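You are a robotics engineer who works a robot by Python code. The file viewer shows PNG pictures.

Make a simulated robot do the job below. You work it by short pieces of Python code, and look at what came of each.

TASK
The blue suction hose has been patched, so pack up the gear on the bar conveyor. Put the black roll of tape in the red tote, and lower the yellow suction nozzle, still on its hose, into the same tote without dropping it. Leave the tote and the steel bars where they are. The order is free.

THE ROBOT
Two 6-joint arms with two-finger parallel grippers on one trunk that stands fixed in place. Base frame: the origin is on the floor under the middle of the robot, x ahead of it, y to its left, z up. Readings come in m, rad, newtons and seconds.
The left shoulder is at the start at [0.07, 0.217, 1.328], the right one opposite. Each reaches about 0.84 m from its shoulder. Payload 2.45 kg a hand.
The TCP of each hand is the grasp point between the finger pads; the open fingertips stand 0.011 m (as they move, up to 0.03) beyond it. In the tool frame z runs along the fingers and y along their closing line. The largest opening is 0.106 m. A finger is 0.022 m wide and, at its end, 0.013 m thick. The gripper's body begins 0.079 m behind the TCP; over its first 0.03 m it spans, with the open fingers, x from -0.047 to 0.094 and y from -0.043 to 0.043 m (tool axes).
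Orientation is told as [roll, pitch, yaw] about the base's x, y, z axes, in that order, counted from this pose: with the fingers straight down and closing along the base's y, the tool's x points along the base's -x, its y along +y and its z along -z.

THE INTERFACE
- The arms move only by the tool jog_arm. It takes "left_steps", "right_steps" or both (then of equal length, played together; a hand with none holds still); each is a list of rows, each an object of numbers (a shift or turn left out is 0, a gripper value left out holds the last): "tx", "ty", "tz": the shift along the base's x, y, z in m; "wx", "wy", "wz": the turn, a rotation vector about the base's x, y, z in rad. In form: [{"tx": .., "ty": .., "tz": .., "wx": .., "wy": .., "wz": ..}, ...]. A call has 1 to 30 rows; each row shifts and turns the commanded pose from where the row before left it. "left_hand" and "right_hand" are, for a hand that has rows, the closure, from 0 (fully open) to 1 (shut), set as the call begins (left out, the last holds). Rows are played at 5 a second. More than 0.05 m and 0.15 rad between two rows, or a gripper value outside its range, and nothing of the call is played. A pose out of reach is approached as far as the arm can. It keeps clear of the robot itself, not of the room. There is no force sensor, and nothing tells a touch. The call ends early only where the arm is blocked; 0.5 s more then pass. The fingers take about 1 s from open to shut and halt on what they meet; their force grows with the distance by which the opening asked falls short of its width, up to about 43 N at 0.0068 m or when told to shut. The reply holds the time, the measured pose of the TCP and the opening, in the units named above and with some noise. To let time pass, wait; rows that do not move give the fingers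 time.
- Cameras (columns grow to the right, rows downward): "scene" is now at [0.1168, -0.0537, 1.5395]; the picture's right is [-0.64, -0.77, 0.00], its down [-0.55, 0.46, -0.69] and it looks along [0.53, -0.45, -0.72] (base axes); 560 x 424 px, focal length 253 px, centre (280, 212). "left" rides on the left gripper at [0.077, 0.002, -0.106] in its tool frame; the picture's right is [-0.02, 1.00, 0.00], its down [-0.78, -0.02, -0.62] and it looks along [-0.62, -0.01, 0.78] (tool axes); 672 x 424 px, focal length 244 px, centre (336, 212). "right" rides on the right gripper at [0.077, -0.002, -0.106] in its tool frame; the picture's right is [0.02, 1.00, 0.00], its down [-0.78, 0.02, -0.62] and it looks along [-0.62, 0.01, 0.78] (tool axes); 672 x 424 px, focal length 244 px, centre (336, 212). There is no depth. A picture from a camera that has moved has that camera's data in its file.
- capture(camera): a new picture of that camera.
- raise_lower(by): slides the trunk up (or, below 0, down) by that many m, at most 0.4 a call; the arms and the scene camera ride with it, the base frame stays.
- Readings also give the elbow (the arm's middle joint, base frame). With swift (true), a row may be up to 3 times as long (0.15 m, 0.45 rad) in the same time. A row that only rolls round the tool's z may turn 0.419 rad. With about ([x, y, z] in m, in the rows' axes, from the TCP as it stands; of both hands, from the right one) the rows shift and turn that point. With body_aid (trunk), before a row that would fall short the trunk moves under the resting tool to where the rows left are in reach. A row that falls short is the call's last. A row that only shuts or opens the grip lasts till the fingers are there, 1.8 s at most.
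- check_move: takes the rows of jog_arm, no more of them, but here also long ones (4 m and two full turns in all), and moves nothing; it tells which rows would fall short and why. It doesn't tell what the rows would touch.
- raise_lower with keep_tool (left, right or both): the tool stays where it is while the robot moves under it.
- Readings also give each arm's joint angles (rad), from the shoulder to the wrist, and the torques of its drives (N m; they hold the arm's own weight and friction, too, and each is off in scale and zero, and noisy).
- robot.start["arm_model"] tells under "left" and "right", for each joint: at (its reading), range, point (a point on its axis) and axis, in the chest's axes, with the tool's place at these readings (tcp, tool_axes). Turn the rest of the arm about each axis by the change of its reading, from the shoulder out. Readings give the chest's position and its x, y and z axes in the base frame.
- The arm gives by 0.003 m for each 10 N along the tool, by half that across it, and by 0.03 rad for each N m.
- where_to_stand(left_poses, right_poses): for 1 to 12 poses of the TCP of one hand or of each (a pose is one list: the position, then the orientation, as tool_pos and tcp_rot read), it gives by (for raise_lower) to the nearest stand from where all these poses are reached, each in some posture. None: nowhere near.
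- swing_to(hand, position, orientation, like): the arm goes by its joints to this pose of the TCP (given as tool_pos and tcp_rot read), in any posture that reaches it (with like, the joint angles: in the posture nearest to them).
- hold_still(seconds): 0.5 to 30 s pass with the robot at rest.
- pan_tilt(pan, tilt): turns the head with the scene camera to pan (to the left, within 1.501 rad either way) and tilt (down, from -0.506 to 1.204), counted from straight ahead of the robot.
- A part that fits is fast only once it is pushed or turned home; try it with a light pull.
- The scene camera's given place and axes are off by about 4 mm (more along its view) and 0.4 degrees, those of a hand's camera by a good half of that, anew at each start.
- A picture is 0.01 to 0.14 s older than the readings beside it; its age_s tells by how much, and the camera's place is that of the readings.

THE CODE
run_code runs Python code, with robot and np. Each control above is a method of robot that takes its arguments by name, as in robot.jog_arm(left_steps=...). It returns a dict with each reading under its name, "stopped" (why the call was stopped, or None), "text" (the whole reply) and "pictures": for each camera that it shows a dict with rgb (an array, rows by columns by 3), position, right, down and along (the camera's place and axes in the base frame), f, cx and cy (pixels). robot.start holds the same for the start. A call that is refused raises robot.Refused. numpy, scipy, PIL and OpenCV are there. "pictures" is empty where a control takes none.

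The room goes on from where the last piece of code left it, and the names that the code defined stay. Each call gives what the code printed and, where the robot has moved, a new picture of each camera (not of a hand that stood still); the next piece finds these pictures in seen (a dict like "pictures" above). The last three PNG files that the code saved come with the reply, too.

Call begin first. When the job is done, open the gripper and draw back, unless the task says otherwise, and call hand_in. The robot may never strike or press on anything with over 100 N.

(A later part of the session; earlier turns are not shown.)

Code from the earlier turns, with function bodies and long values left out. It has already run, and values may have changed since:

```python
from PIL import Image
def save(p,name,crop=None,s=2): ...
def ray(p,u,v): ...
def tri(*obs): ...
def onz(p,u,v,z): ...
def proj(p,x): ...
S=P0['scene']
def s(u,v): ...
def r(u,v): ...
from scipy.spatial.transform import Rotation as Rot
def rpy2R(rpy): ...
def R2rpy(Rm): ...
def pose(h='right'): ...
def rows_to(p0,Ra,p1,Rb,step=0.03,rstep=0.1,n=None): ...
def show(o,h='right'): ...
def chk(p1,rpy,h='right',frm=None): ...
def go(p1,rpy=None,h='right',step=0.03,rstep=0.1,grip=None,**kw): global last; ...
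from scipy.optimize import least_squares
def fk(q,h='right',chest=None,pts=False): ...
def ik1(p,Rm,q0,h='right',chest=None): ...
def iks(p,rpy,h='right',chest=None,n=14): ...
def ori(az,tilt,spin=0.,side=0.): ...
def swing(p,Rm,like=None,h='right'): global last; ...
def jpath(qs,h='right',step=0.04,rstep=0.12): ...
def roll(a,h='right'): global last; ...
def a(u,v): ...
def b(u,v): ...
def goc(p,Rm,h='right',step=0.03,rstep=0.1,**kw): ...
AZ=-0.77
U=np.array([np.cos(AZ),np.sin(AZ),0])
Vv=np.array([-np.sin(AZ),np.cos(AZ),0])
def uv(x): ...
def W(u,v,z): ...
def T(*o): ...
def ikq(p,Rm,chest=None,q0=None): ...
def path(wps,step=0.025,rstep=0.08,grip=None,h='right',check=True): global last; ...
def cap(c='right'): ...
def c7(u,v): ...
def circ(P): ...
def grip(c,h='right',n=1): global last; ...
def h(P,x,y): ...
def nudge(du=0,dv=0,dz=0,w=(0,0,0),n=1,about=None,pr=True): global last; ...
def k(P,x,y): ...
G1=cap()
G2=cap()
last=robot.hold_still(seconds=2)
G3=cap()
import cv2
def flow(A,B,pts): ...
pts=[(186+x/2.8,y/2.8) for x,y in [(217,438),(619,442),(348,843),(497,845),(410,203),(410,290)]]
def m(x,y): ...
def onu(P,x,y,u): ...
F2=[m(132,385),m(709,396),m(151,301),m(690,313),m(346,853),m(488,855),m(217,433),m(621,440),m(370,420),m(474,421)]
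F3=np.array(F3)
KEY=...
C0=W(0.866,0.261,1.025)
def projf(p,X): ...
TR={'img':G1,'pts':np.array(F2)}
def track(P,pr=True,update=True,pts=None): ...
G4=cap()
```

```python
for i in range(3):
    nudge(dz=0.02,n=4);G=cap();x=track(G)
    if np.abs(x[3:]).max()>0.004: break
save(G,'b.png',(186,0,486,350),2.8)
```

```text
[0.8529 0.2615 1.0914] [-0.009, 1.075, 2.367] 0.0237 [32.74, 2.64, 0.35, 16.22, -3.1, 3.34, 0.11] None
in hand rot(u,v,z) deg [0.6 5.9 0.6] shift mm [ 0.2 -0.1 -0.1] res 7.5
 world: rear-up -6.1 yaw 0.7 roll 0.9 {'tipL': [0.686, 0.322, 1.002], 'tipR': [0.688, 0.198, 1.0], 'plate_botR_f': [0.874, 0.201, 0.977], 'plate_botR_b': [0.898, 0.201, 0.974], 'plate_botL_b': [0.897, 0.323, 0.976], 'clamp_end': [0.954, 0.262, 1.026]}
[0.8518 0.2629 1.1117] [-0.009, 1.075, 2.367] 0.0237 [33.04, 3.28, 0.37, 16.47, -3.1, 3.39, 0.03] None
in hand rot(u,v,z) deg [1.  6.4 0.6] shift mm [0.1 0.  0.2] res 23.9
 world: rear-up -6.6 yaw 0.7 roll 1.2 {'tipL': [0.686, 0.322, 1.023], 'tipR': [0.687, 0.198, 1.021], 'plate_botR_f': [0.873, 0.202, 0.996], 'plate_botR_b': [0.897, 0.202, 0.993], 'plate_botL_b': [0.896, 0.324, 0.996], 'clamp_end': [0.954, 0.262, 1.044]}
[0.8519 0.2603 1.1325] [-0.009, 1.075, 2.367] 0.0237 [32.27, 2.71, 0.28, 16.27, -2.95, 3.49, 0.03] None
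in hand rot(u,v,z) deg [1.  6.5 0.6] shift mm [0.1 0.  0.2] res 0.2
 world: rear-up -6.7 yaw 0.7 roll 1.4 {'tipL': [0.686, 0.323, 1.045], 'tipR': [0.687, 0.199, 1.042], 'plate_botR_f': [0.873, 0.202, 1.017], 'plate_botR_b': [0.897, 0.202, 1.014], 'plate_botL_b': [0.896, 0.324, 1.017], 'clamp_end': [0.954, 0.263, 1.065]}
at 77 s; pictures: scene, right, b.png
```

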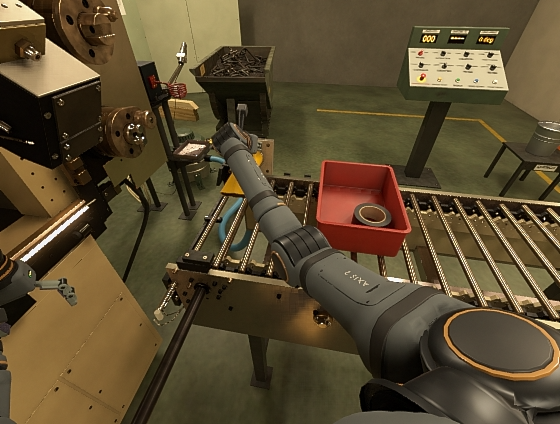

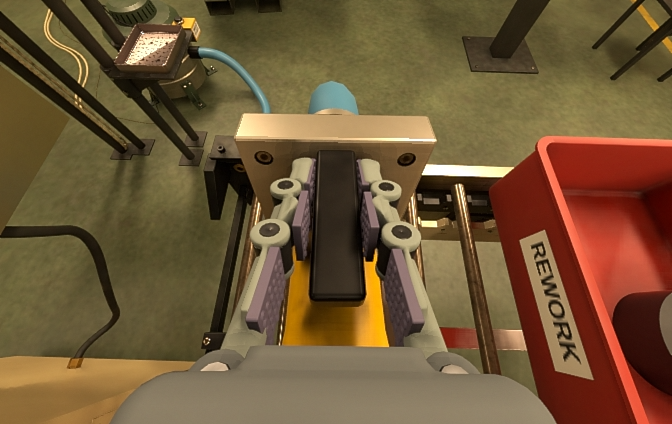

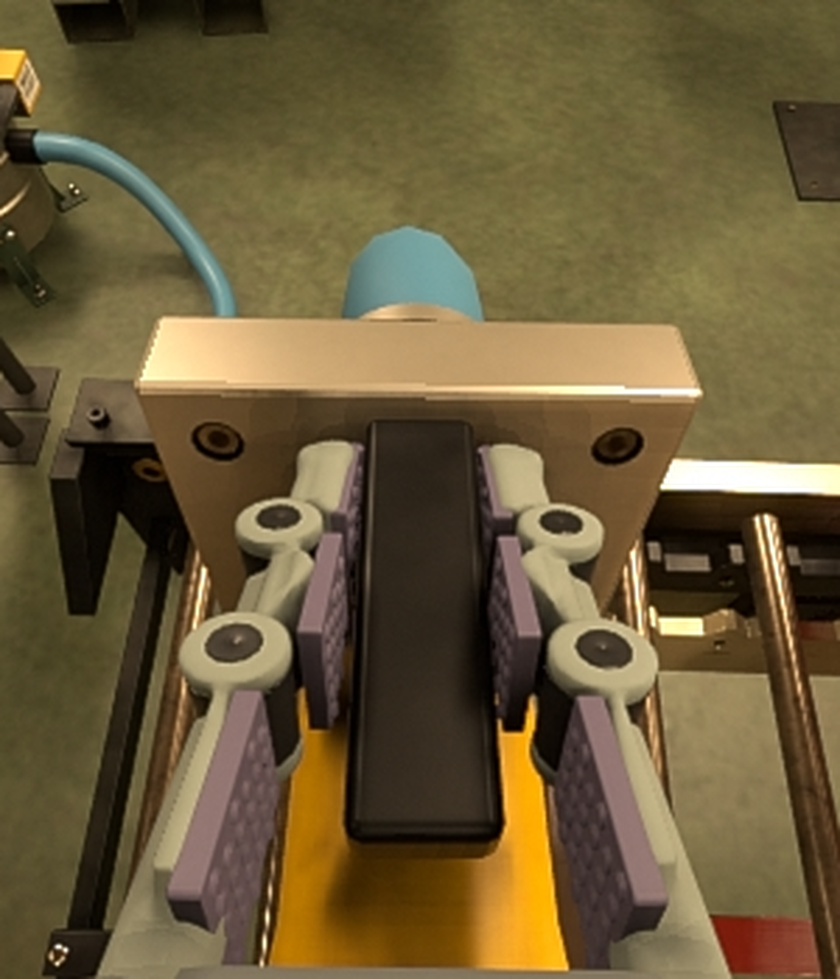

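```python
nudge(dz=0.045,du=0.008,n=7);G=cap();x=track(G)
for i in range(2):
    nudge(dv=-0.05,n=6);G=cap();x=track(G)
    if np.abs(x[3:]).max()>0.004: break
save(cap('scene'),'a.png',(160,90,420,300),4)
```

```text
[0.8604 0.2604 1.1778] [-0.008, 1.076, 2.367] 0.0237 [32.65, 1.98, 0.25, 16.19, -2.91, 3.59, 0.01] None
in hand rot(u,v,z) deg [ 0.7 10.7  0.5] shift mm [-0.1  0.1  1.2] res 102.7
 world: rear-up -10.9 yaw 0.7 roll 1.0 {'tipL': [0.688, 0.322, 1.104], 'tipR': [0.69, 0.198, 1.102], 'plate_botR_f': [0.874, 0.202, 1.063], 'plate_botR_b': [0.897, 0.202, 1.059], 'plate_botL_b': [0.896, 0.324, 1.061], 'clamp_end': [0.957, 0.263, 1.105]}
[0.8622 0.2124 1.1766] [0.0, 1.078, 2.372] 0.0237 [31.43, 3.79, 0.24, 16.04, -2.82, 3.91, 0.1] None
in hand rot(u,v,z) deg [ 0.7 10.7  0.6] shift mm [-0.   0.1  1.2] res 0.2
 world: rear-up -10.6 yaw 0.6 roll 0.8 {'tipL': [0.689, 0.274, 1.103], 'tipR': [0.69, 0.15, 1.101], 'plate_botR_f': [0.874, 0.152, 1.063], 'plate_botR_b': [0.898, 0.153, 1.059], 'plate_botL_b': [0.897, 0.274, 1.061], 'clamp_end': [0.958, 0.213, 1.106]}
[0.8621 0.1608 1.1761] [-0.009, 1.08, 2.369] 0.0237 [29.67, 6.2, 0.34, 14.84, -2.85, 4.0, 0.06] None
in hand rot(u,v,z) deg [ 0.7 10.7  0.6] shift mm [-0.   0.1  1.2] res 0.5
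 world: rear-up -10.6 yaw 0.8 roll 0.9 {'tipL': [0.689, 0.22, 1.101], 'tipR': [0.69, 0.096, 1.099], 'plate_botR_f': [0.874, 0.099, 1.062], 'plate_botR_b': [0.898, 0.1, 1.057], 'plate_botL_b': [0.897, 0.222, 1.059], 'clamp_end': [0.958, 0.16, 1.104]}
at 83 s; pictures: scene, right, a.png
```

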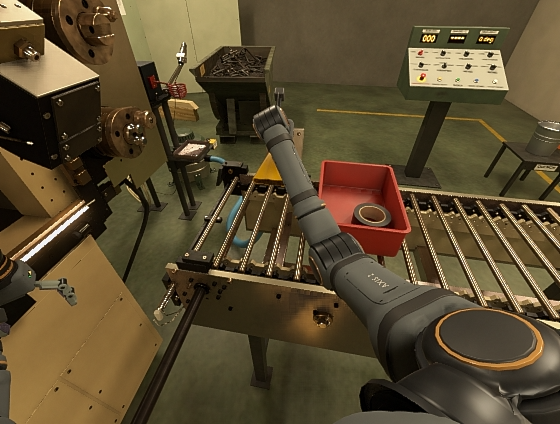

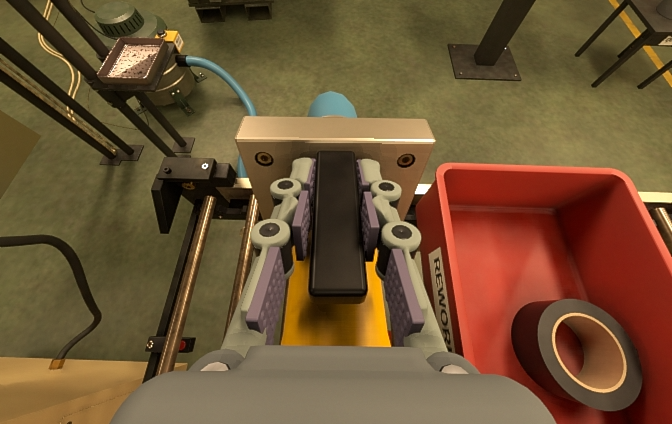

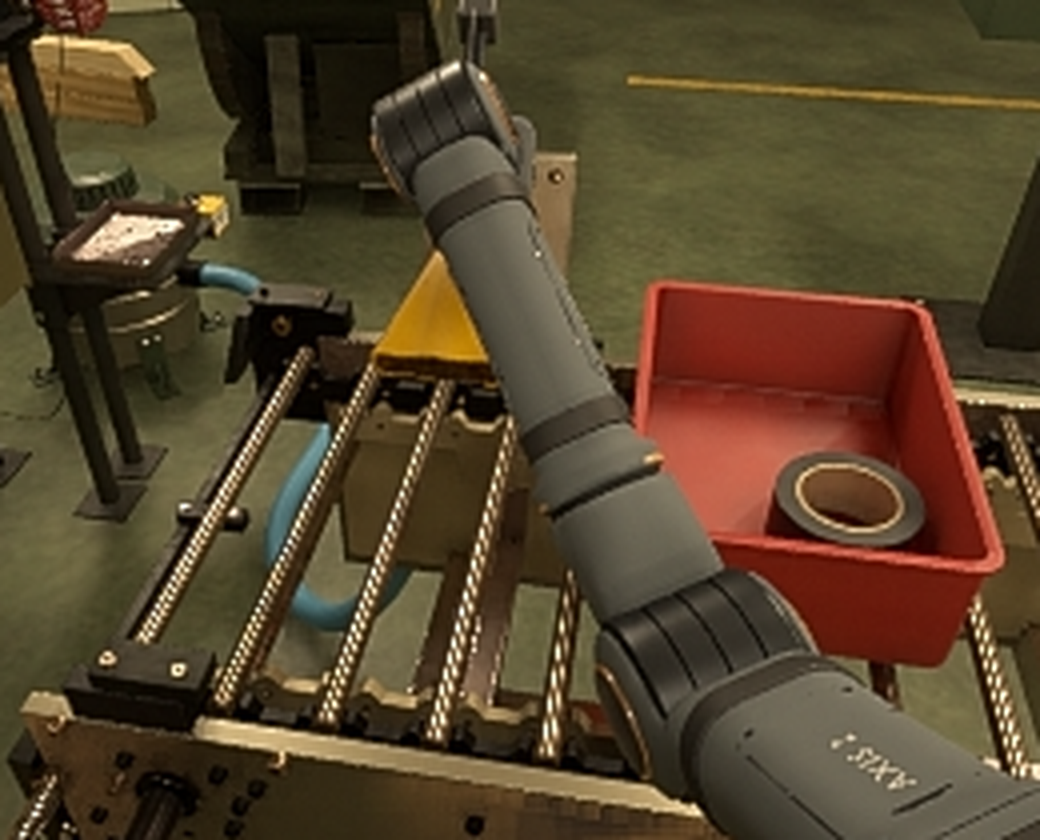

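```python
for i in range(3):
    nudge(dv=-0.035,n=5);G=cap();x=track(G)
    if np.abs(x[3:]).max()>0.004: break
save(cap('scene'),'a.png',(160,90,420,300),4)
```

```text
[0.8607 0.1259 1.1772] [-0.015, 1.081, 2.369] 0.0237 [27.77, 8.76, 0.28, 14.08, -3.12, 3.95, 0.02] None
in hand rot(u,v,z) deg [ 0.8 10.9  0.7] shift mm [-0.1  0.1  1.3] res 0.4
 world: rear-up -10.8 yaw 1.1 roll 1.2 {'tipL': [0.687, 0.185, 1.104], 'tipR': [0.689, 0.061, 1.102], 'plate_botR_f': [0.873, 0.066, 1.063], 'plate_botR_b': [0.897, 0.066, 1.059], 'plate_botL_b': [0.895, 0.188, 1.062], 'clamp_end': [0.956, 0.128, 1.106]}
[0.8597 0.0914 1.1772] [-0.008, 1.081, 2.37] 0.0237 [26.44, 10.53, 0.22, 13.16, -3.31, 3.65, -0.02] None
in hand rot(u,v,z) deg [ 0.8 10.5  0.8] shift mm [-0.1  0.1  1.1] res 2.1
 world: rear-up -10.6 yaw 1.1 roll 1.2 {'tipL': [0.687, 0.152, 1.102], 'tipR': [0.689, 0.028, 1.099], 'plate_botR_f': [0.873, 0.033, 1.062], 'plate_botR_b': [0.897, 0.033, 1.057], 'plate_botL_b': [0.895, 0.155, 1.06], 'clamp_end': [0.956, 0.094, 1.104]}
[0.8598 0.0561 1.1764] [-0.019, 1.079, 2.368] 0.0237 [23.98, 13.31, 0.26, 12.36, -3.72, 3.29, -0.06] None
in hand rot(u,v,z) deg [ 1.1 10.9  0.9] shift mm [-0.3  0.2  1.4] res 2.4
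 world: rear-up -10.9 yaw 1.6 roll 1.7 {'tipL': [0.686, 0.115, 1.104], 'tipR': [0.689, -0.009, 1.1], 'plate_botR_f': [0.873, -0.002, 1.062], 'plate_botR_b': [0.896, -0.002, 1.057], 'plate_botL_b': [0.894, 0.12, 1.061], 'clamp_end': [0.956, 0.059, 1.104]}
at 87 s; pictures: scene, right, a.png
```

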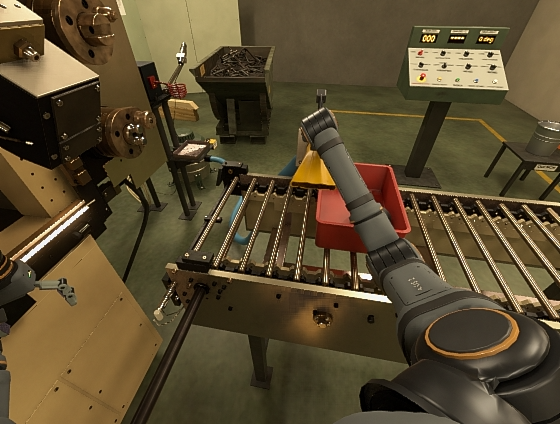

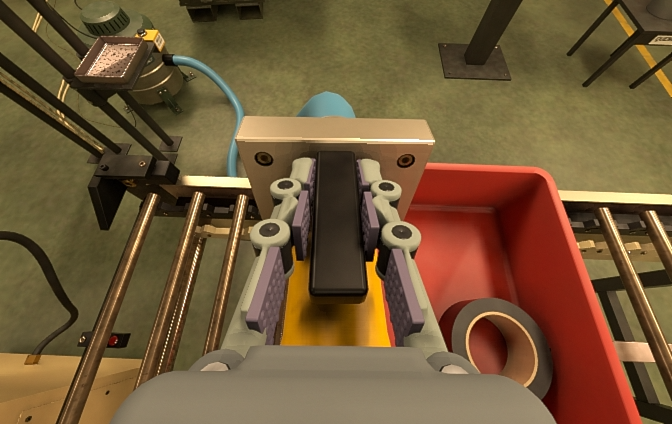

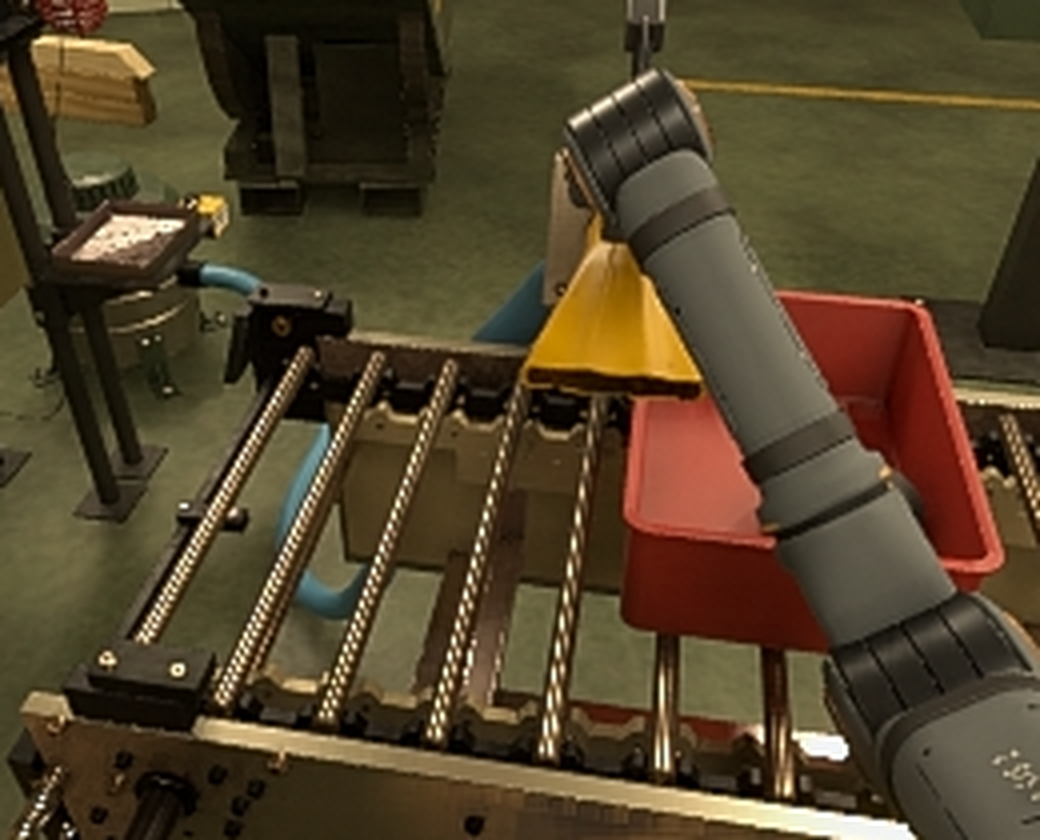

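```python
qn=np.array(last['right_joint angles']);print(qn)
for ch in [1.269,1.327,1.37]:
  for p,t in [((0.86,-0.048,1.176),1.08),((0.86,-0.048,1.17),1.27),((0.83,-0.048,1.16),1.27),((0.82,-0.048,1.10),1.27),((0.82,-0.048,1.05),1.27),((0.82,-0.048,1.05),1.08)]:
    q,e=ikq(W(*p),ori(AZ,t,np.pi),ch);P_=fk(q,chest=ch,pts=True)[2]
    print(ch,p,t,q,e,'elbow',uv(P_[3]),'wrist',uv(P_[5]))
```

```text
[ 0.675  0.667  0.     1.545  0.    -1.332 -2.552]
1.269 (0.86, -0.048, 1.176) 1.08 [ 0.39  1.13  0.    1.61  0.38 -1.19 -2.34] 0.0 elbow [ 0.4422 -0.2482  1.1633] wrist [ 0.6694 -0.0489  1.2795]
1.269 (0.86, -0.048, 1.17) 1.27 [ 0.19  1.21  0.    1.68  0.19 -1.01 -2.06] 0.0 elbow [ 0.4294 -0.2734  1.1719] wrist [ 0.6536 -0.0484  1.2349]
1.269 (0.83, -0.048, 1.16) 1.27 [-0.13  1.57  0.    1.81  0.25 -1.   -1.61] 0.0021 elbow [ 0.4287 -0.3008  1.2654] wrist [ 0.6235 -0.0455  1.2238]
1.269 (0.82, -0.048, 1.1) 1.27 [-0.16  1.37  0.    1.81  0.05 -1.   -1.64] 0.0 elbow [ 0.4177 -0.3032  1.2062] wrist [ 0.6132 -0.0484  1.1644]
1.269 (0.82, -0.048, 1.05) 1.27 [-0.11  1.12  0.    1.74 -0.11 -0.95 -1.75] 0.0 elbow [ 0.3979 -0.2893  1.1374] wrist [ 0.6133 -0.0488  1.1127]
1.269 (0.82, -0.048, 1.05) 1.08 [-0.03  1.18  0.    1.73  0.22 -1.02 -1.94] 0.0 elbow [ 0.4109 -0.2869  1.1553] wrist [ 0.6287 -0.0473  1.1538]
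1.327 (0.86, -0.048, 1.176) 1.08 [ 0.26  1.1   0.    1.6   0.31 -1.08 -2.25] 0.0 elbow [ 0.4306 -0.2539  1.2047] wrist [ 0.6689 -0.0477  1.2788]
1.327 (0.86, -0.048, 1.17) 1.27 [ 0.11  1.11  0.    1.64  0.05 -0.94 -2.  ] 0.0 elbow [ 0.4176 -0.2684  1.1992] wrist [ 0.6533 -0.0487  1.2315]
1.327 (0.83, -0.048, 1.16) 1.27 [-0.08  1.28  0.    1.77  0.05 -0.99 -1.76] 0.0 elbow [ 0.4153 -0.2965  1.2401] wrist [ 0.6229 -0.0485  1.2242]
1.327 (0.82, -0.048, 1.1) 1.27 [-0.1   1.09  0.    1.73 -0.14 -0.94 -1.76] 0.0 elbow [ 0.3955 -0.2861  1.1876] wrist [ 0.6133 -0.0476  1.1653]
1.327 (0.82, -0.048, 1.05) 1.27 [-0.08  0.92  0.    1.63 -0.29 -0.85 -1.79] 0.0 elbow [ 0.3762 -0.2671  1.1455] wrist [ 0.6131 -0.0487  1.1131]
1.327 (0.82, -0.048, 1.05) 1.08 [-0.03  0.99  0.    1.64  0.06 -0.94 -1.99] 0.0 elbow [ 0.3914 -0.269   1.1634] wrist [ 0.6277 -0.0481  1.1496]
1.37 (0.86, -0.048, 1.176) 1.08 [ 0.2   1.04  0.    1.57  0.24 -1.01 -2.21] 0.0 elbow [ 0.4215 -0.2508  1.2287] wrist [ 0.6683 -0.0471  1.2779]
1.37 (0.86, -0.048, 1.17) 1.27 [ 0.09  1.02  0.    1.59 -0.06 -0.88 -1.98] 0.0 elbow [ 0.4082 -0.2594  1.2181] wrist [ 0.6537 -0.0489  1.2348]
1.37 (0.83, -0.048, 1.16) 1.27 [-0.06  1.11  0.    1.72 -0.08 -0.94 -1.81] 0.0 elbow [ 0.4016 -0.2839  1.2367] wrist [ 0.6219 -0.0469  1.2254]
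1.37 (0.82, -0.048, 1.1) 1.27 [-0.08  0.94  0.    1.65 -0.26 -0.86 -1.79] 0.0 elbow [ 0.3789 -0.2694  1.1932] wrist [ 0.6126 -0.047   1.1649]
1.37 (0.82, -0.048, 1.05) 1.27 [-0.05  0.8   0.    1.53 -0.42 -0.76 -1.78] 0.0 elbow [ 0.3629 -0.2475  1.162 ] wrist [ 0.6132 -0.0473  1.1161]
1.37 (0.82, -0.048, 1.05) 1.08 [-0.01  0.87  0.    1.55 -0.05 -0.86 -2.01] 0.0 elbow [ 0.3787 -0.2517  1.1783] wrist [ 0.6287 -0.0476  1.1516]
at 87 s; pictures: none, as the robot has not moved
```

```python
last=robot.raise_lower(by=0.08,keep_tool='both');show(last);show(last,'left');print(uv(last['right_tool_pos']))
G=cap();x=track(G)
for i in range(3):
    nudge(dv=-0.034,n=5);G=cap();x=track(G)
    if np.abs(x[3:]).max()>0.004: break
save(cap('scene'),'a.png',(160,90,420,300),4)
```

```text
t 88.9 stopped None pos [0.6566, -0.5586, 1.1752] rot [-0.018, 1.083, 2.364] w 0.0237
  q [0.52, 0.651, 0.0, 1.522, -0.047, -1.185, -2.445] tau [23.88, 14.48, 0.29, 12.75, -3.68, 2.77, -0.1] elbow [0.2142, -0.3957, 1.1546] chest [0.008, -0.0029, 1.3442]
t 88.9 stopped None pos [0.6417, 0.216, 0.9769] rot [0.004, 0.003, 0.001] w 0.1058
  q [0.85, 0.002, 0.0, 0.897, 0.0, -1.745, -0.002] tau [19.45, 0.33, 1.15, 7.92, 0.05, 0.07, 0.02] elbow [0.3116, 0.2156, 1.1715] chest [0.008, -0.0029, 1.3442]
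[0.8602 0.0561 1.1752]
in hand rot(u,v,z) deg [ 1.1 10.7  0.9] shift mm [-0.2  0.1  1.2] res 0.3
 world: rear-up -10.6 yaw 1.7 roll 1.7 {'tipL': [0.688, 0.115, 1.104], 'tipR': [0.691, -0.009, 1.1], 'plate_botR_f': [0.875, -0.002, 1.062], 'plate_botR_b': [0.899, -0.001, 1.058], 'plate_botL_b': [0.896, 0.12, 1.062], 'clamp_end': [0.958, 0.06, 1.105]}
[0.8606 0.0237 1.1766] [-0.027, 1.08, 2.363] 0.0237 [21.67, 16.49, 0.3, 10.53, -4.02, 2.53, -0.09] None
in hand rot(u,v,z) deg [ 1.2 11.3  1. ] shift mm [-0.5  0.3  1.9] res 2.9
 world: rear-up -11.1 yaw 2.0 roll 2.0 {'tipL': [0.687, 0.082, 1.108], 'tipR': [0.691, -0.042, 1.103], 'plate_botR_f': [0.875, -0.035, 1.064], 'plate_botR_b': [0.898, -0.034, 1.06], 'plate_botL_b': [0.895, 0.088, 1.064], 'clamp_end': [0.957, 0.027, 1.107]}
[ 0.8606 -0.0104  1.1774] [-0.035, 1.083, 2.36] 0.0237 [20.2, 18.01, 0.2, 8.4, -4.15, 1.82, -0.19] None
in hand rot(u,v,z) deg [ 1.2 12.   1.1] shift mm [-0.8  0.4  2.6] res 3.4
 world: rear-up -11.8 yaw 2.4 roll 2.3 {'tipL': [0.683, 0.048, 1.11], 'tipR': [0.687, -0.075, 1.105], 'plate_botR_f': [0.87, -0.066, 1.063], 'plate_botR_b': [0.894, -0.065, 1.058], 'plate_botL_b': [0.89, 0.056, 1.063], 'clamp_end': [0.953, -0.004, 1.105]}
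[ 0.8594 -0.0405  1.1771] [-0.042, 1.08, 2.359] 0.0237 [18.43, 20.35, 0.32, 4.75, -4.3, 0.97, -0.2] None
in hand rot(u,v,z) deg [ 1.3 12.2  1.2] shift mm [-1.   0.4  2.9] res 0.9
 world: rear-up -12.1 yaw 2.9 roll 2.5 {'tipL': [0.684, 0.016, 1.111], 'tipR': [0.689, -0.108, 1.105], 'plate_botR_f': [0.872, -0.098, 1.063], 'plate_botR_b': [0.895, -0.096, 1.058], 'plate_botL_b': [0.89, 0.025, 1.064], 'clamp_end': [0.954, -0.035, 1.105]}
at 93 s; pictures: scene, right, a.png
```

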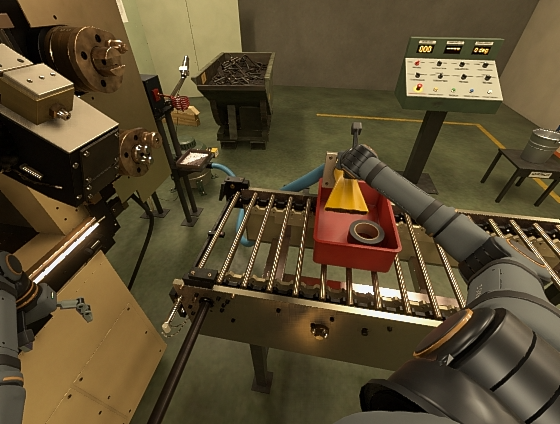

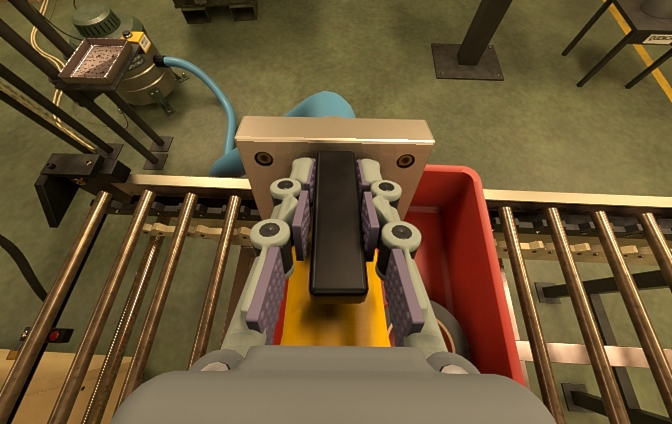

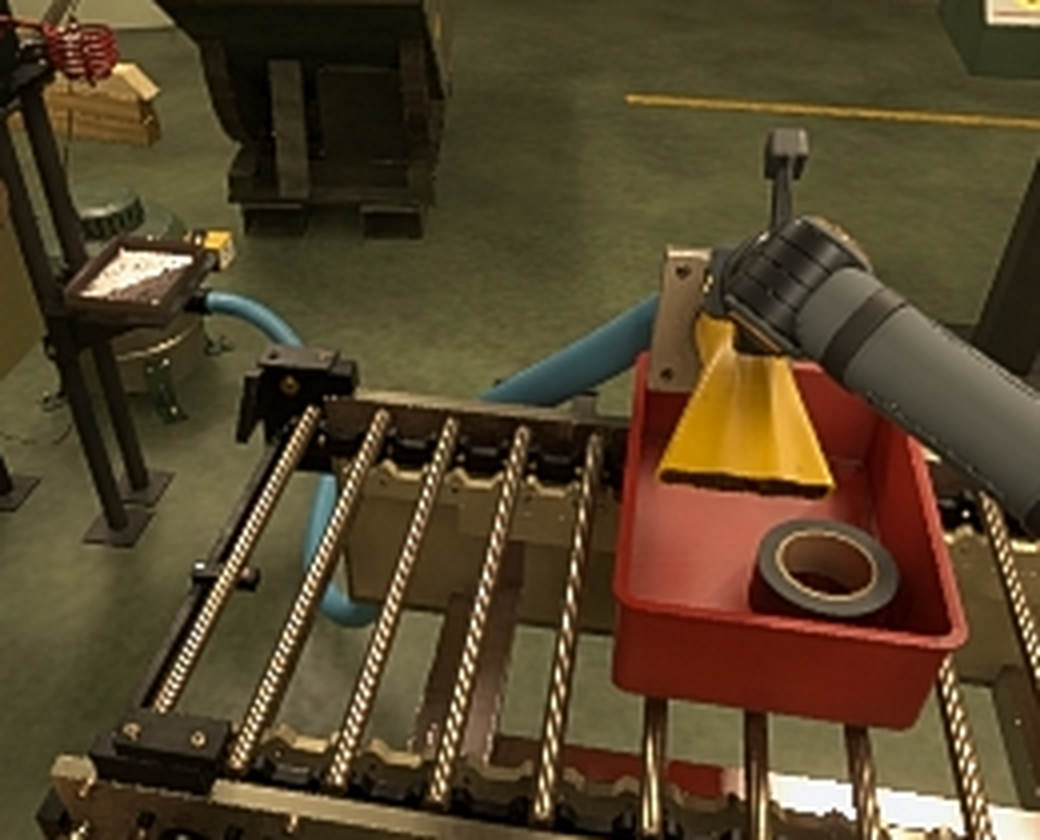

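```python
def rot_about(ang,axis,n=4,du=0,dv=0,dz=0):
    p,Rm=pose()
    nudge(du,dv,dz,w=np.array(axis)*ang,n=n,about=Rm[:,2]*0.014)
def keyw(x,P):
    def cam(p): return np.array([p['right'],p['down'],p['along']]).T,np.array(p['position'])
    Ra,ta=cam(G1);Rb,tb=cam(P)
    return {k_:(((v_-C0)@Rot.from_rotvec(x[:3]).as_matrix().T+C0+x[3:]-ta)@Ra@Rb.T+tb) for k_,v_ in KEY.items()}
def look(name='a.png',crop=(270,110,430,290),s_=5.5):
    global G,x,SC
    G=cap();x=track(G);SC=cap('scene')
    im=Image.fromarray(np.asarray(SC['rgb']).astype(np.uint8)).crop(crop);im=im.resize((int(im.width*s_),int(im.height*s_)),Image.LANCZOS)
    A=np.array(im)
    pts=list(keyw(x,G).values())+[W(0.648,0.031,1.028),W(0.648,-0.215,1.028),W(0.99,0.024,1.028),W(0.99,-0.218,1.028)]
    for p in pts:
        a_,b_=proj(SC,p);cv2.circle(A,(int((a_-crop[0])*s_),int((b_-crop[1])*s_)),3,(0,255,0),-1)
    Image.fromarray(A).save(name)
rot_about(-0.10,Vv,n=6,dv=-0.014,du=-0.012)
look()
```

```text
[ 0.8501 -0.0528  1.1745] [-0.051, 1.177, 2.345] 0.0237 [16.56, 20.7, 0.36, 0.8, -4.19, -0.7, -0.16] None
in hand rot(u,v,z) deg [ 1.3 11.4  1.4] shift mm [-1.1  0.4  2.5] res 34.6
 world: rear-up -5.9 yaw 2.9 roll 2.5 {'tipL': [0.682, 0.003, 1.089], 'tipR': [0.688, -0.121, 1.084], 'plate_botR_f': [0.874, -0.11, 1.062], 'plate_botR_b': [0.898, -0.109, 1.059], 'plate_botL_b': [0.892, 0.012, 1.065], 'clamp_end': [0.951, -0.048, 1.112]}
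at 95 s; pictures: scene, right, a.png
```

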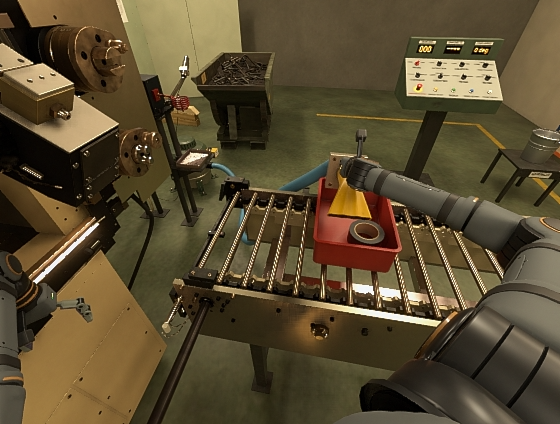

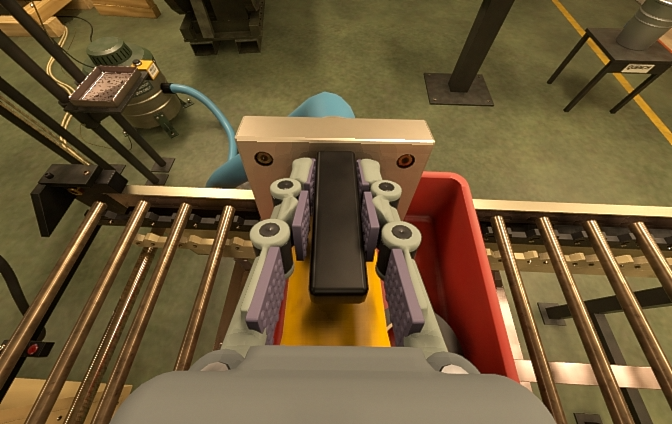

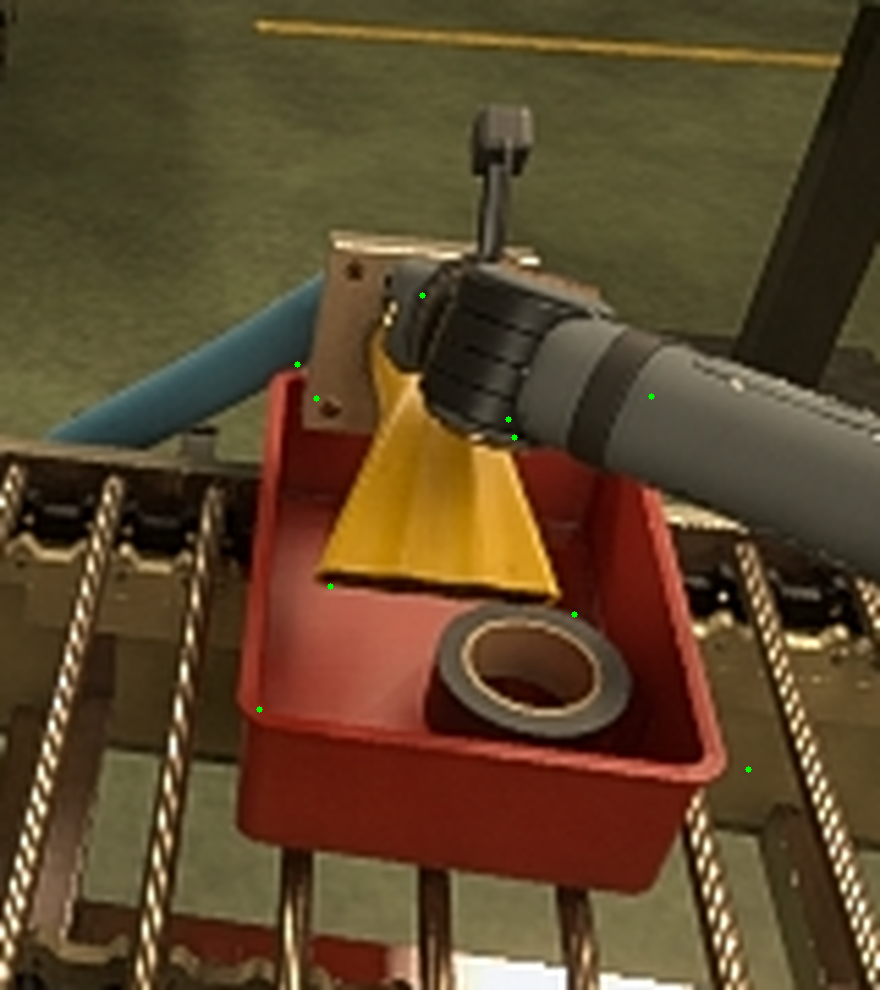

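```python
show(last)
print('tote FR by hand cam',uv(onz(G,465,176,1.028)),uv(onz(G,440,172,1.028)),uv(onz(G,500,330,1.028)),uv(onz(G,514,350,1.028)))
for p in [W(0.648,0.031,1.028),W(0.648,-0.215,1.028),W(0.99,0.024,1.028),W(0.99,-0.218,1.028)]: print(proj(S,p))
print([(130+x_/4,110+y_/4) for x_,y_ in [(657,388),(996,405),(672,138),(930,145)]])
save(G,'b.png',(186,50,586,400),2.5)
qn=np.array(last['right_joint angles'])
for p,t in [((0.85,-0.053,1.1745),1.177),((0.83,-0.053,1.16),1.3),((0.815,-0.053,1.12),1.35),((0.80,-0.053,1.07),1.3)]:
    print(p,t,ikq(W(*p),ori(AZ,t,np.pi),1.344))
```

```text
t 94.8 stopped None pos [0.5735, -0.6297, 1.1745] rot [-0.051, 1.177, 2.345] w 0.0237
  q [-0.08, 1.372, 0.0, 1.716, 0.246, -0.916, -1.794] tau [16.56, 20.7, 0.36, 0.8, -4.19, -0.7, -0.16] elbow [0.096, -0.5098, 1.2855] chest [0.0086, -0.0044, 1.3442]
tote FR by hand cam [ 0.9854 -0.22    1.028 ] [ 0.991  -0.1882  1.028 ] [ 0.8026 -0.2126  1.028 ] [ 0.7863 -0.2206  1.028 ]
(np.float64(297.4), np.float64(204.1))
(np.float64(383.8), np.float64(208.7))
(np.float64(301.6), np.float64(142.1))
(np.float64(365.7), np.float64(144.7))
[(294.25, 207.0), (379.0, 211.25), (298.0, 144.5), (362.5, 146.25)]
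(0.85, -0.053, 1.1745) 1.177 (array([ 0.07,  1.18,  0.  ,  1.67,  0.19, -0.98, -2.  ]), np.float64(0.0))
(0.83, -0.053, 1.16) 1.3 (array([-0.11,  1.24,  0.  ,  1.75, -0.05, -0.95, -1.7 ]), np.float64(0.0))
(0.815, -0.053, 1.12) 1.35 (array([-0.17,  1.11,  0.  ,  1.75, -0.27, -0.93, -1.63]), np.float64(0.0))
(0.8, -0.053, 1.07) 1.3 (array([-0.19,  0.99,  0.  ,  1.72, -0.34, -0.89, -1.66]), np.float64(0.0))
at 95 s; pictures: b.png
```

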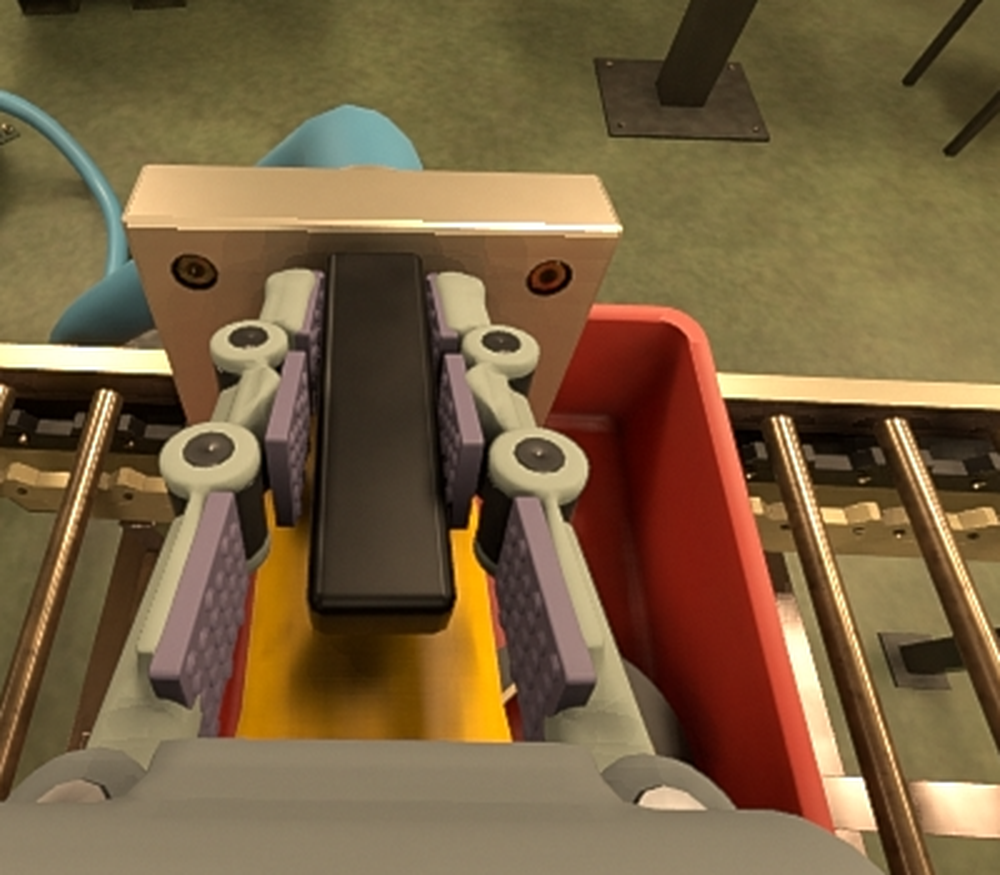

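```python
rot_about(-0.10,Vv,n=6,du=-0.014,dz=-0.025)
look();print(last['right_joint angles'])
```

```text
[ 0.8359 -0.0542  1.1482] [-0.028, 1.279, 2.369] 0.0237 [15.54, 18.22, 0.36, 1.37, -3.78, -1.43, -0.21] None
in hand rot(u,v,z) deg [ 1.3 11.   1.4] shift mm [-1.1  0.4  2.4] res 0.3
 world: rear-up 0.4 yaw 2.8 roll 1.7 {'tipL': [0.676, 0.002, 1.045], 'tipR': [0.682, -0.121, 1.041], 'plate_botR_f': [0.87, -0.111, 1.04], 'plate_botR_b': [0.894, -0.11, 1.04], 'plate_botL_b': [0.888, 0.012, 1.044], 'clamp_end': [0.941, -0.048, 1.098]}
[-0.206, 1.344, 0.0, 1.759, -0.024, -0.913, -1.576]
at 97 s; pictures: scene, right, a.png
```

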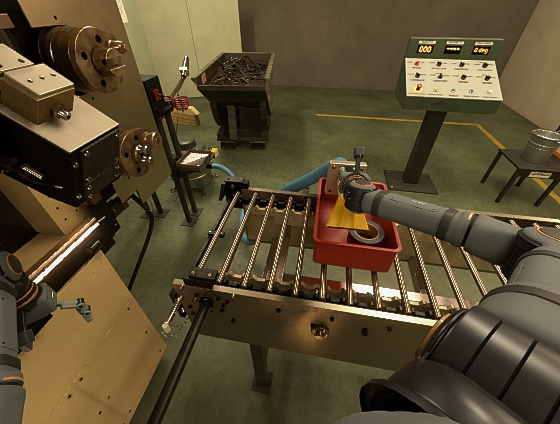

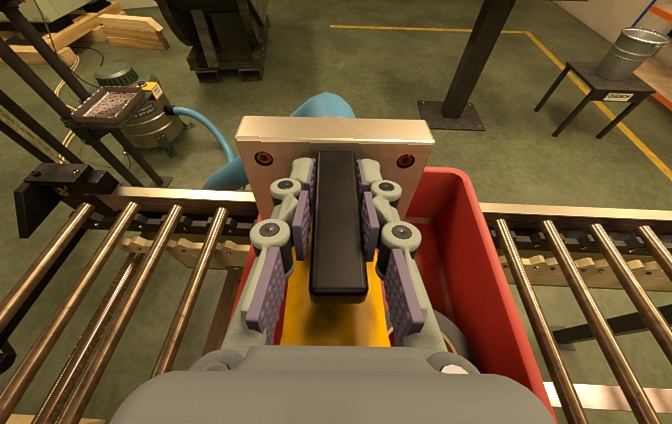

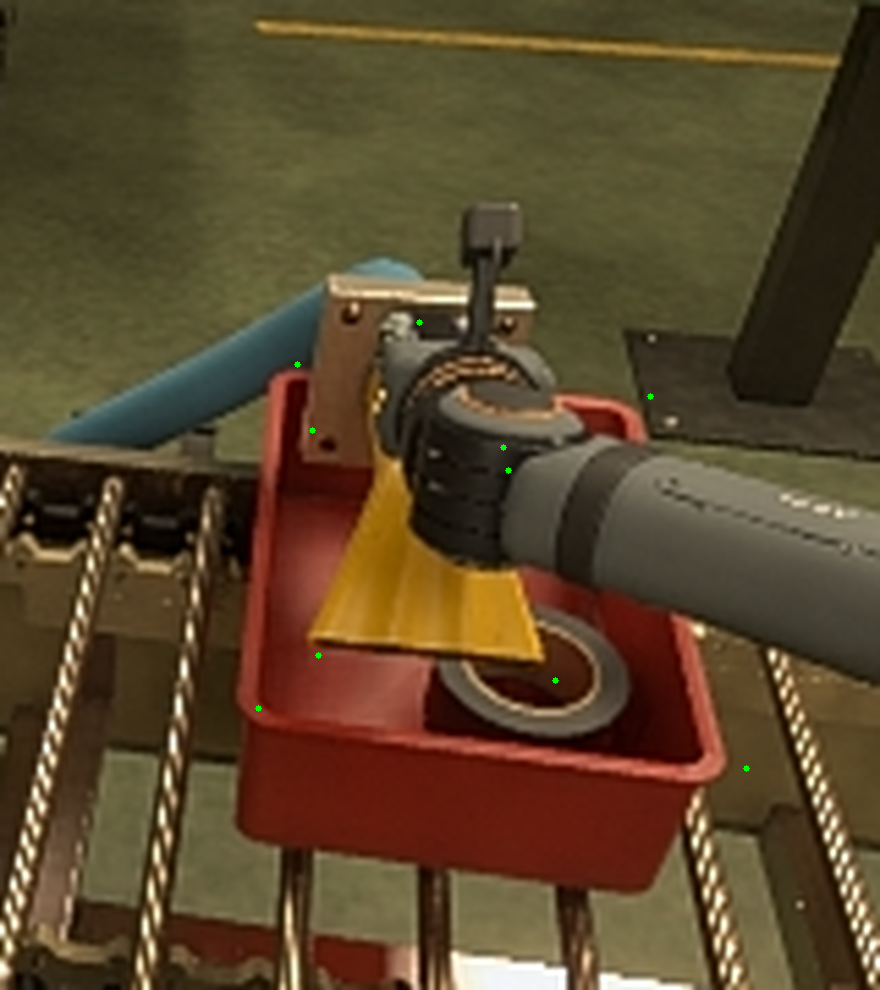

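```python
rot_about(-0.09,Vv,n=6,du=-0.02,dz=-0.025)
look();print(last['right_joint angles'])
```

```text
[ 0.813  -0.0571  1.1218] [-0.062, 1.369, 2.332] 0.0237 [14.57, 17.25, 0.32, 2.72, -3.7, -2.05, -0.21] None
in hand rot(u,v,z) deg [ 1.2 11.5  1.5] shift mm [-1.2  0.5  2.6] res 0.6
 world: rear-up 5.2 yaw 2.5 roll 1.7 {'tipL': [0.664, 0.002, 1.006], 'tipR': [0.67, -0.122, 1.002], 'plate_botR_f': [0.857, -0.113, 1.016], 'plate_botR_b': [0.881, -0.112, 1.018], 'plate_botL_b': [0.875, 0.01, 1.022], 'clamp_end': [0.924, -0.05, 1.081]}
[-0.291, 1.255, 0.0, 1.794, -0.286, -0.944, -1.429]
at 98 s; pictures: scene, right, a.png
```

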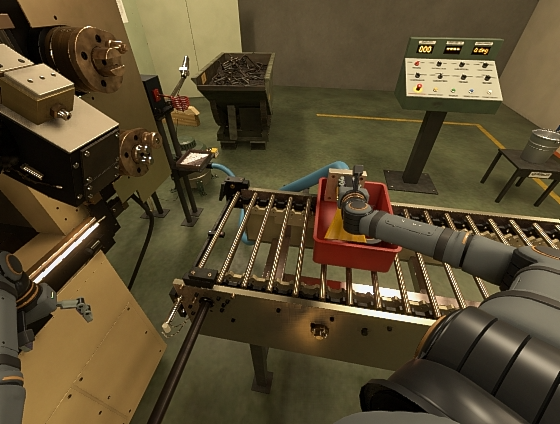

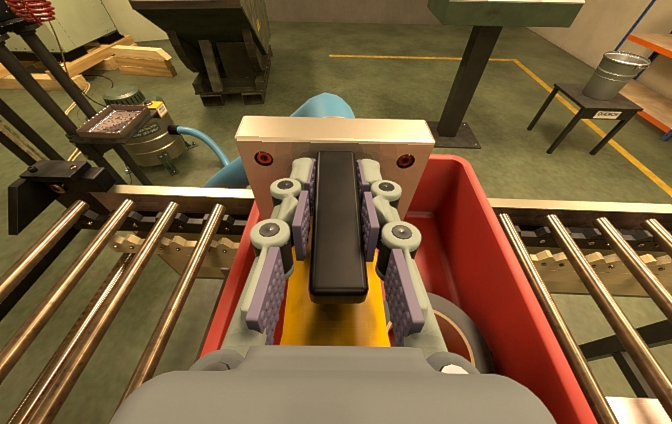

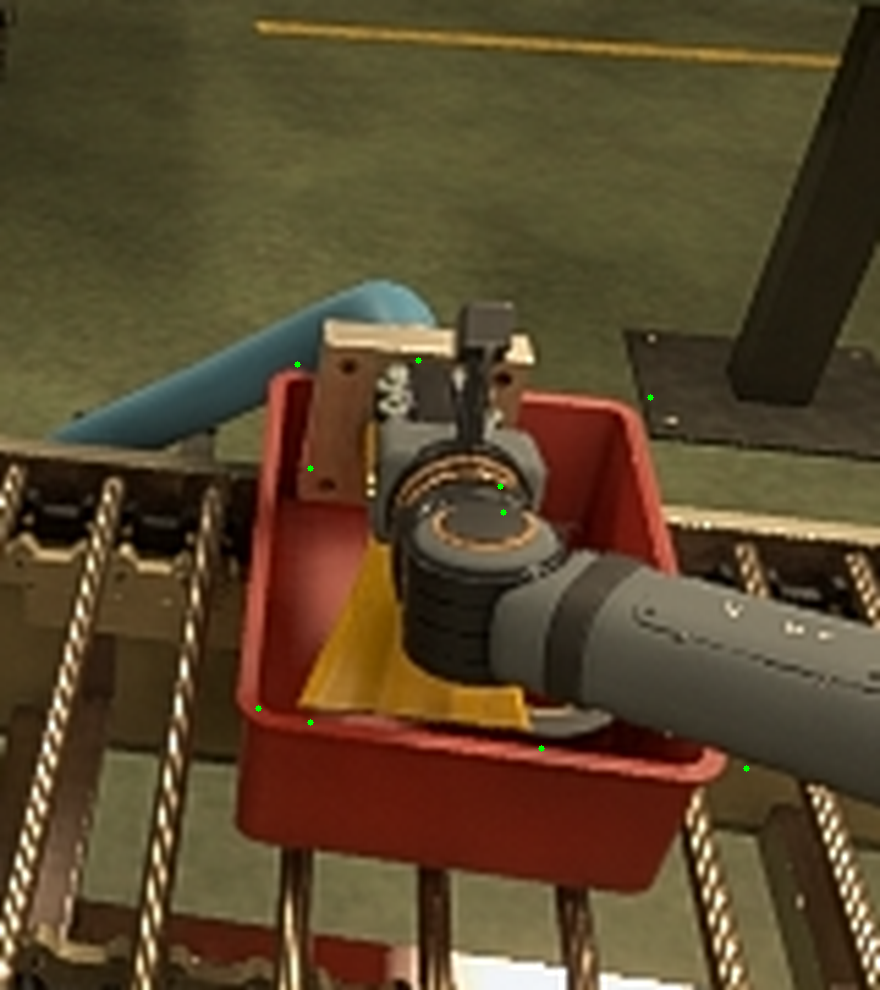

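```python
for i in range(2):
    nudge(dz=-0.015,n=4);look()
```

```text
[ 0.8135 -0.0586  1.107 ] [-0.063, 1.372, 2.326] 0.0237 [14.48, 17.0, 0.33, 3.69, -3.55, -1.77, -0.19] None
in hand rot(u,v,z) deg [ 1.2 11.5  1.5] shift mm [-1.1  0.5  2.7] res 0.2
 world: rear-up 5.3 yaw 2.4 roll 1.7 {'tipL': [0.663, -0.0, 0.99], 'tipR': [0.669, -0.124, 0.986], 'plate_botR_f': [0.856, -0.115, 1.001], 'plate_botR_b': [0.88, -0.114, 1.003], 'plate_botL_b': [0.875, 0.008, 1.007], 'clamp_end': [0.923, -0.053, 1.065]}
[ 0.8126 -0.0583  1.0942] [-0.07, 1.39, 2.321] 0.0237 [12.83, 15.48, 0.35, 4.21, -2.88, -1.49, -0.16] None
in hand rot(u,v,z) deg [ 1.  11.7  1.4] shift mm [-1.3  0.5  3. ] res 1.7
 world: rear-up 6.2 yaw 2.4 roll 1.5 {'tipL': [0.665, -0.0, 0.975], 'tipR': [0.67, -0.124, 0.972], 'plate_botR_f': [0.857, -0.115, 0.989], 'plate_botR_b': [0.881, -0.114, 0.992], 'plate_botL_b': [0.876, 0.008, 0.995], 'clamp_end': [0.923, -0.053, 1.055]}
at 100 s; pictures: scene, right, a.png
```

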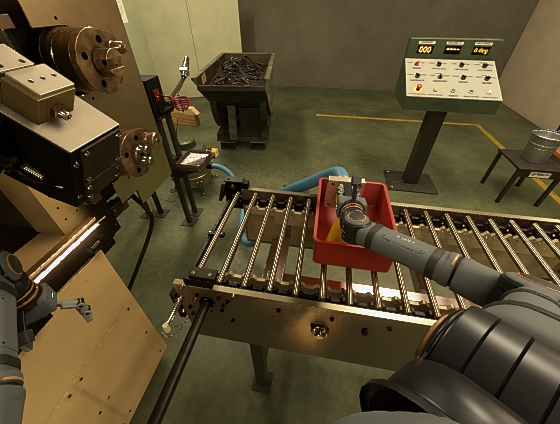

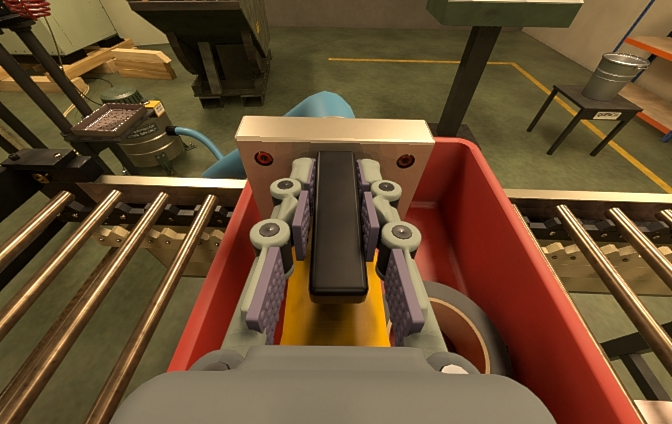

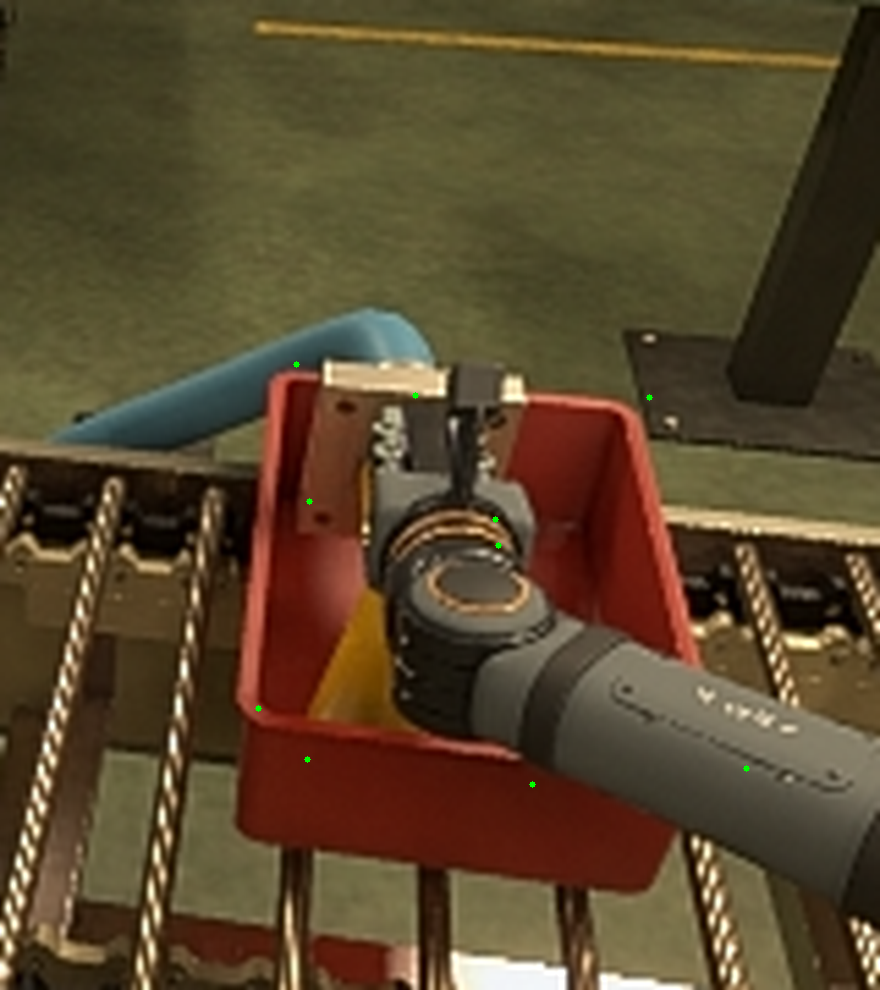

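```python
for i in range(2):
    rot_about(0.025,Vv,n=4,dz=-0.011);look()
```

```text
[ 0.8122 -0.058   1.0849] [-0.058, 1.377, 2.332] 0.0237 [10.98, 14.82, 0.34, 3.63, -2.07, -1.44, -0.16] None
in hand rot(u,v,z) deg [0.7 8.5 1.5] shift mm [-1.1  0.5  2.3] res 1.2
 world: rear-up 8.4 yaw 2.3 roll 1.1 {'tipL': [0.671, -0.001, 0.96], 'tipR': [0.676, -0.125, 0.957], 'plate_botR_f': [0.862, -0.116, 0.982], 'plate_botR_b': [0.886, -0.116, 0.985], 'plate_botL_b': [0.881, 0.006, 0.988], 'clamp_end': [0.926, -0.054, 1.049]}
[ 0.8103 -0.0572  1.0736] [-0.033, 1.359, 2.357] 0.0237 [11.54, 14.69, 0.25, 3.51, -1.88, -1.38, -0.14] None
in hand rot(u,v,z) deg [0.6 4.3 1.5] shift mm [-1.   0.4  1.7] res 0.9
 world: rear-up 11.7 yaw 2.3 roll 0.7 {'tipL': [0.675, -0.001, 0.94], 'tipR': [0.68, -0.125, 0.938], 'plate_botR_f': [0.865, -0.116, 0.973], 'plate_botR_b': [0.888, -0.115, 0.978], 'plate_botL_b': [0.883, 0.007, 0.979], 'clamp_end': [0.924, -0.054, 1.044]}
at 102 s; pictures: scene, right, a.png
```

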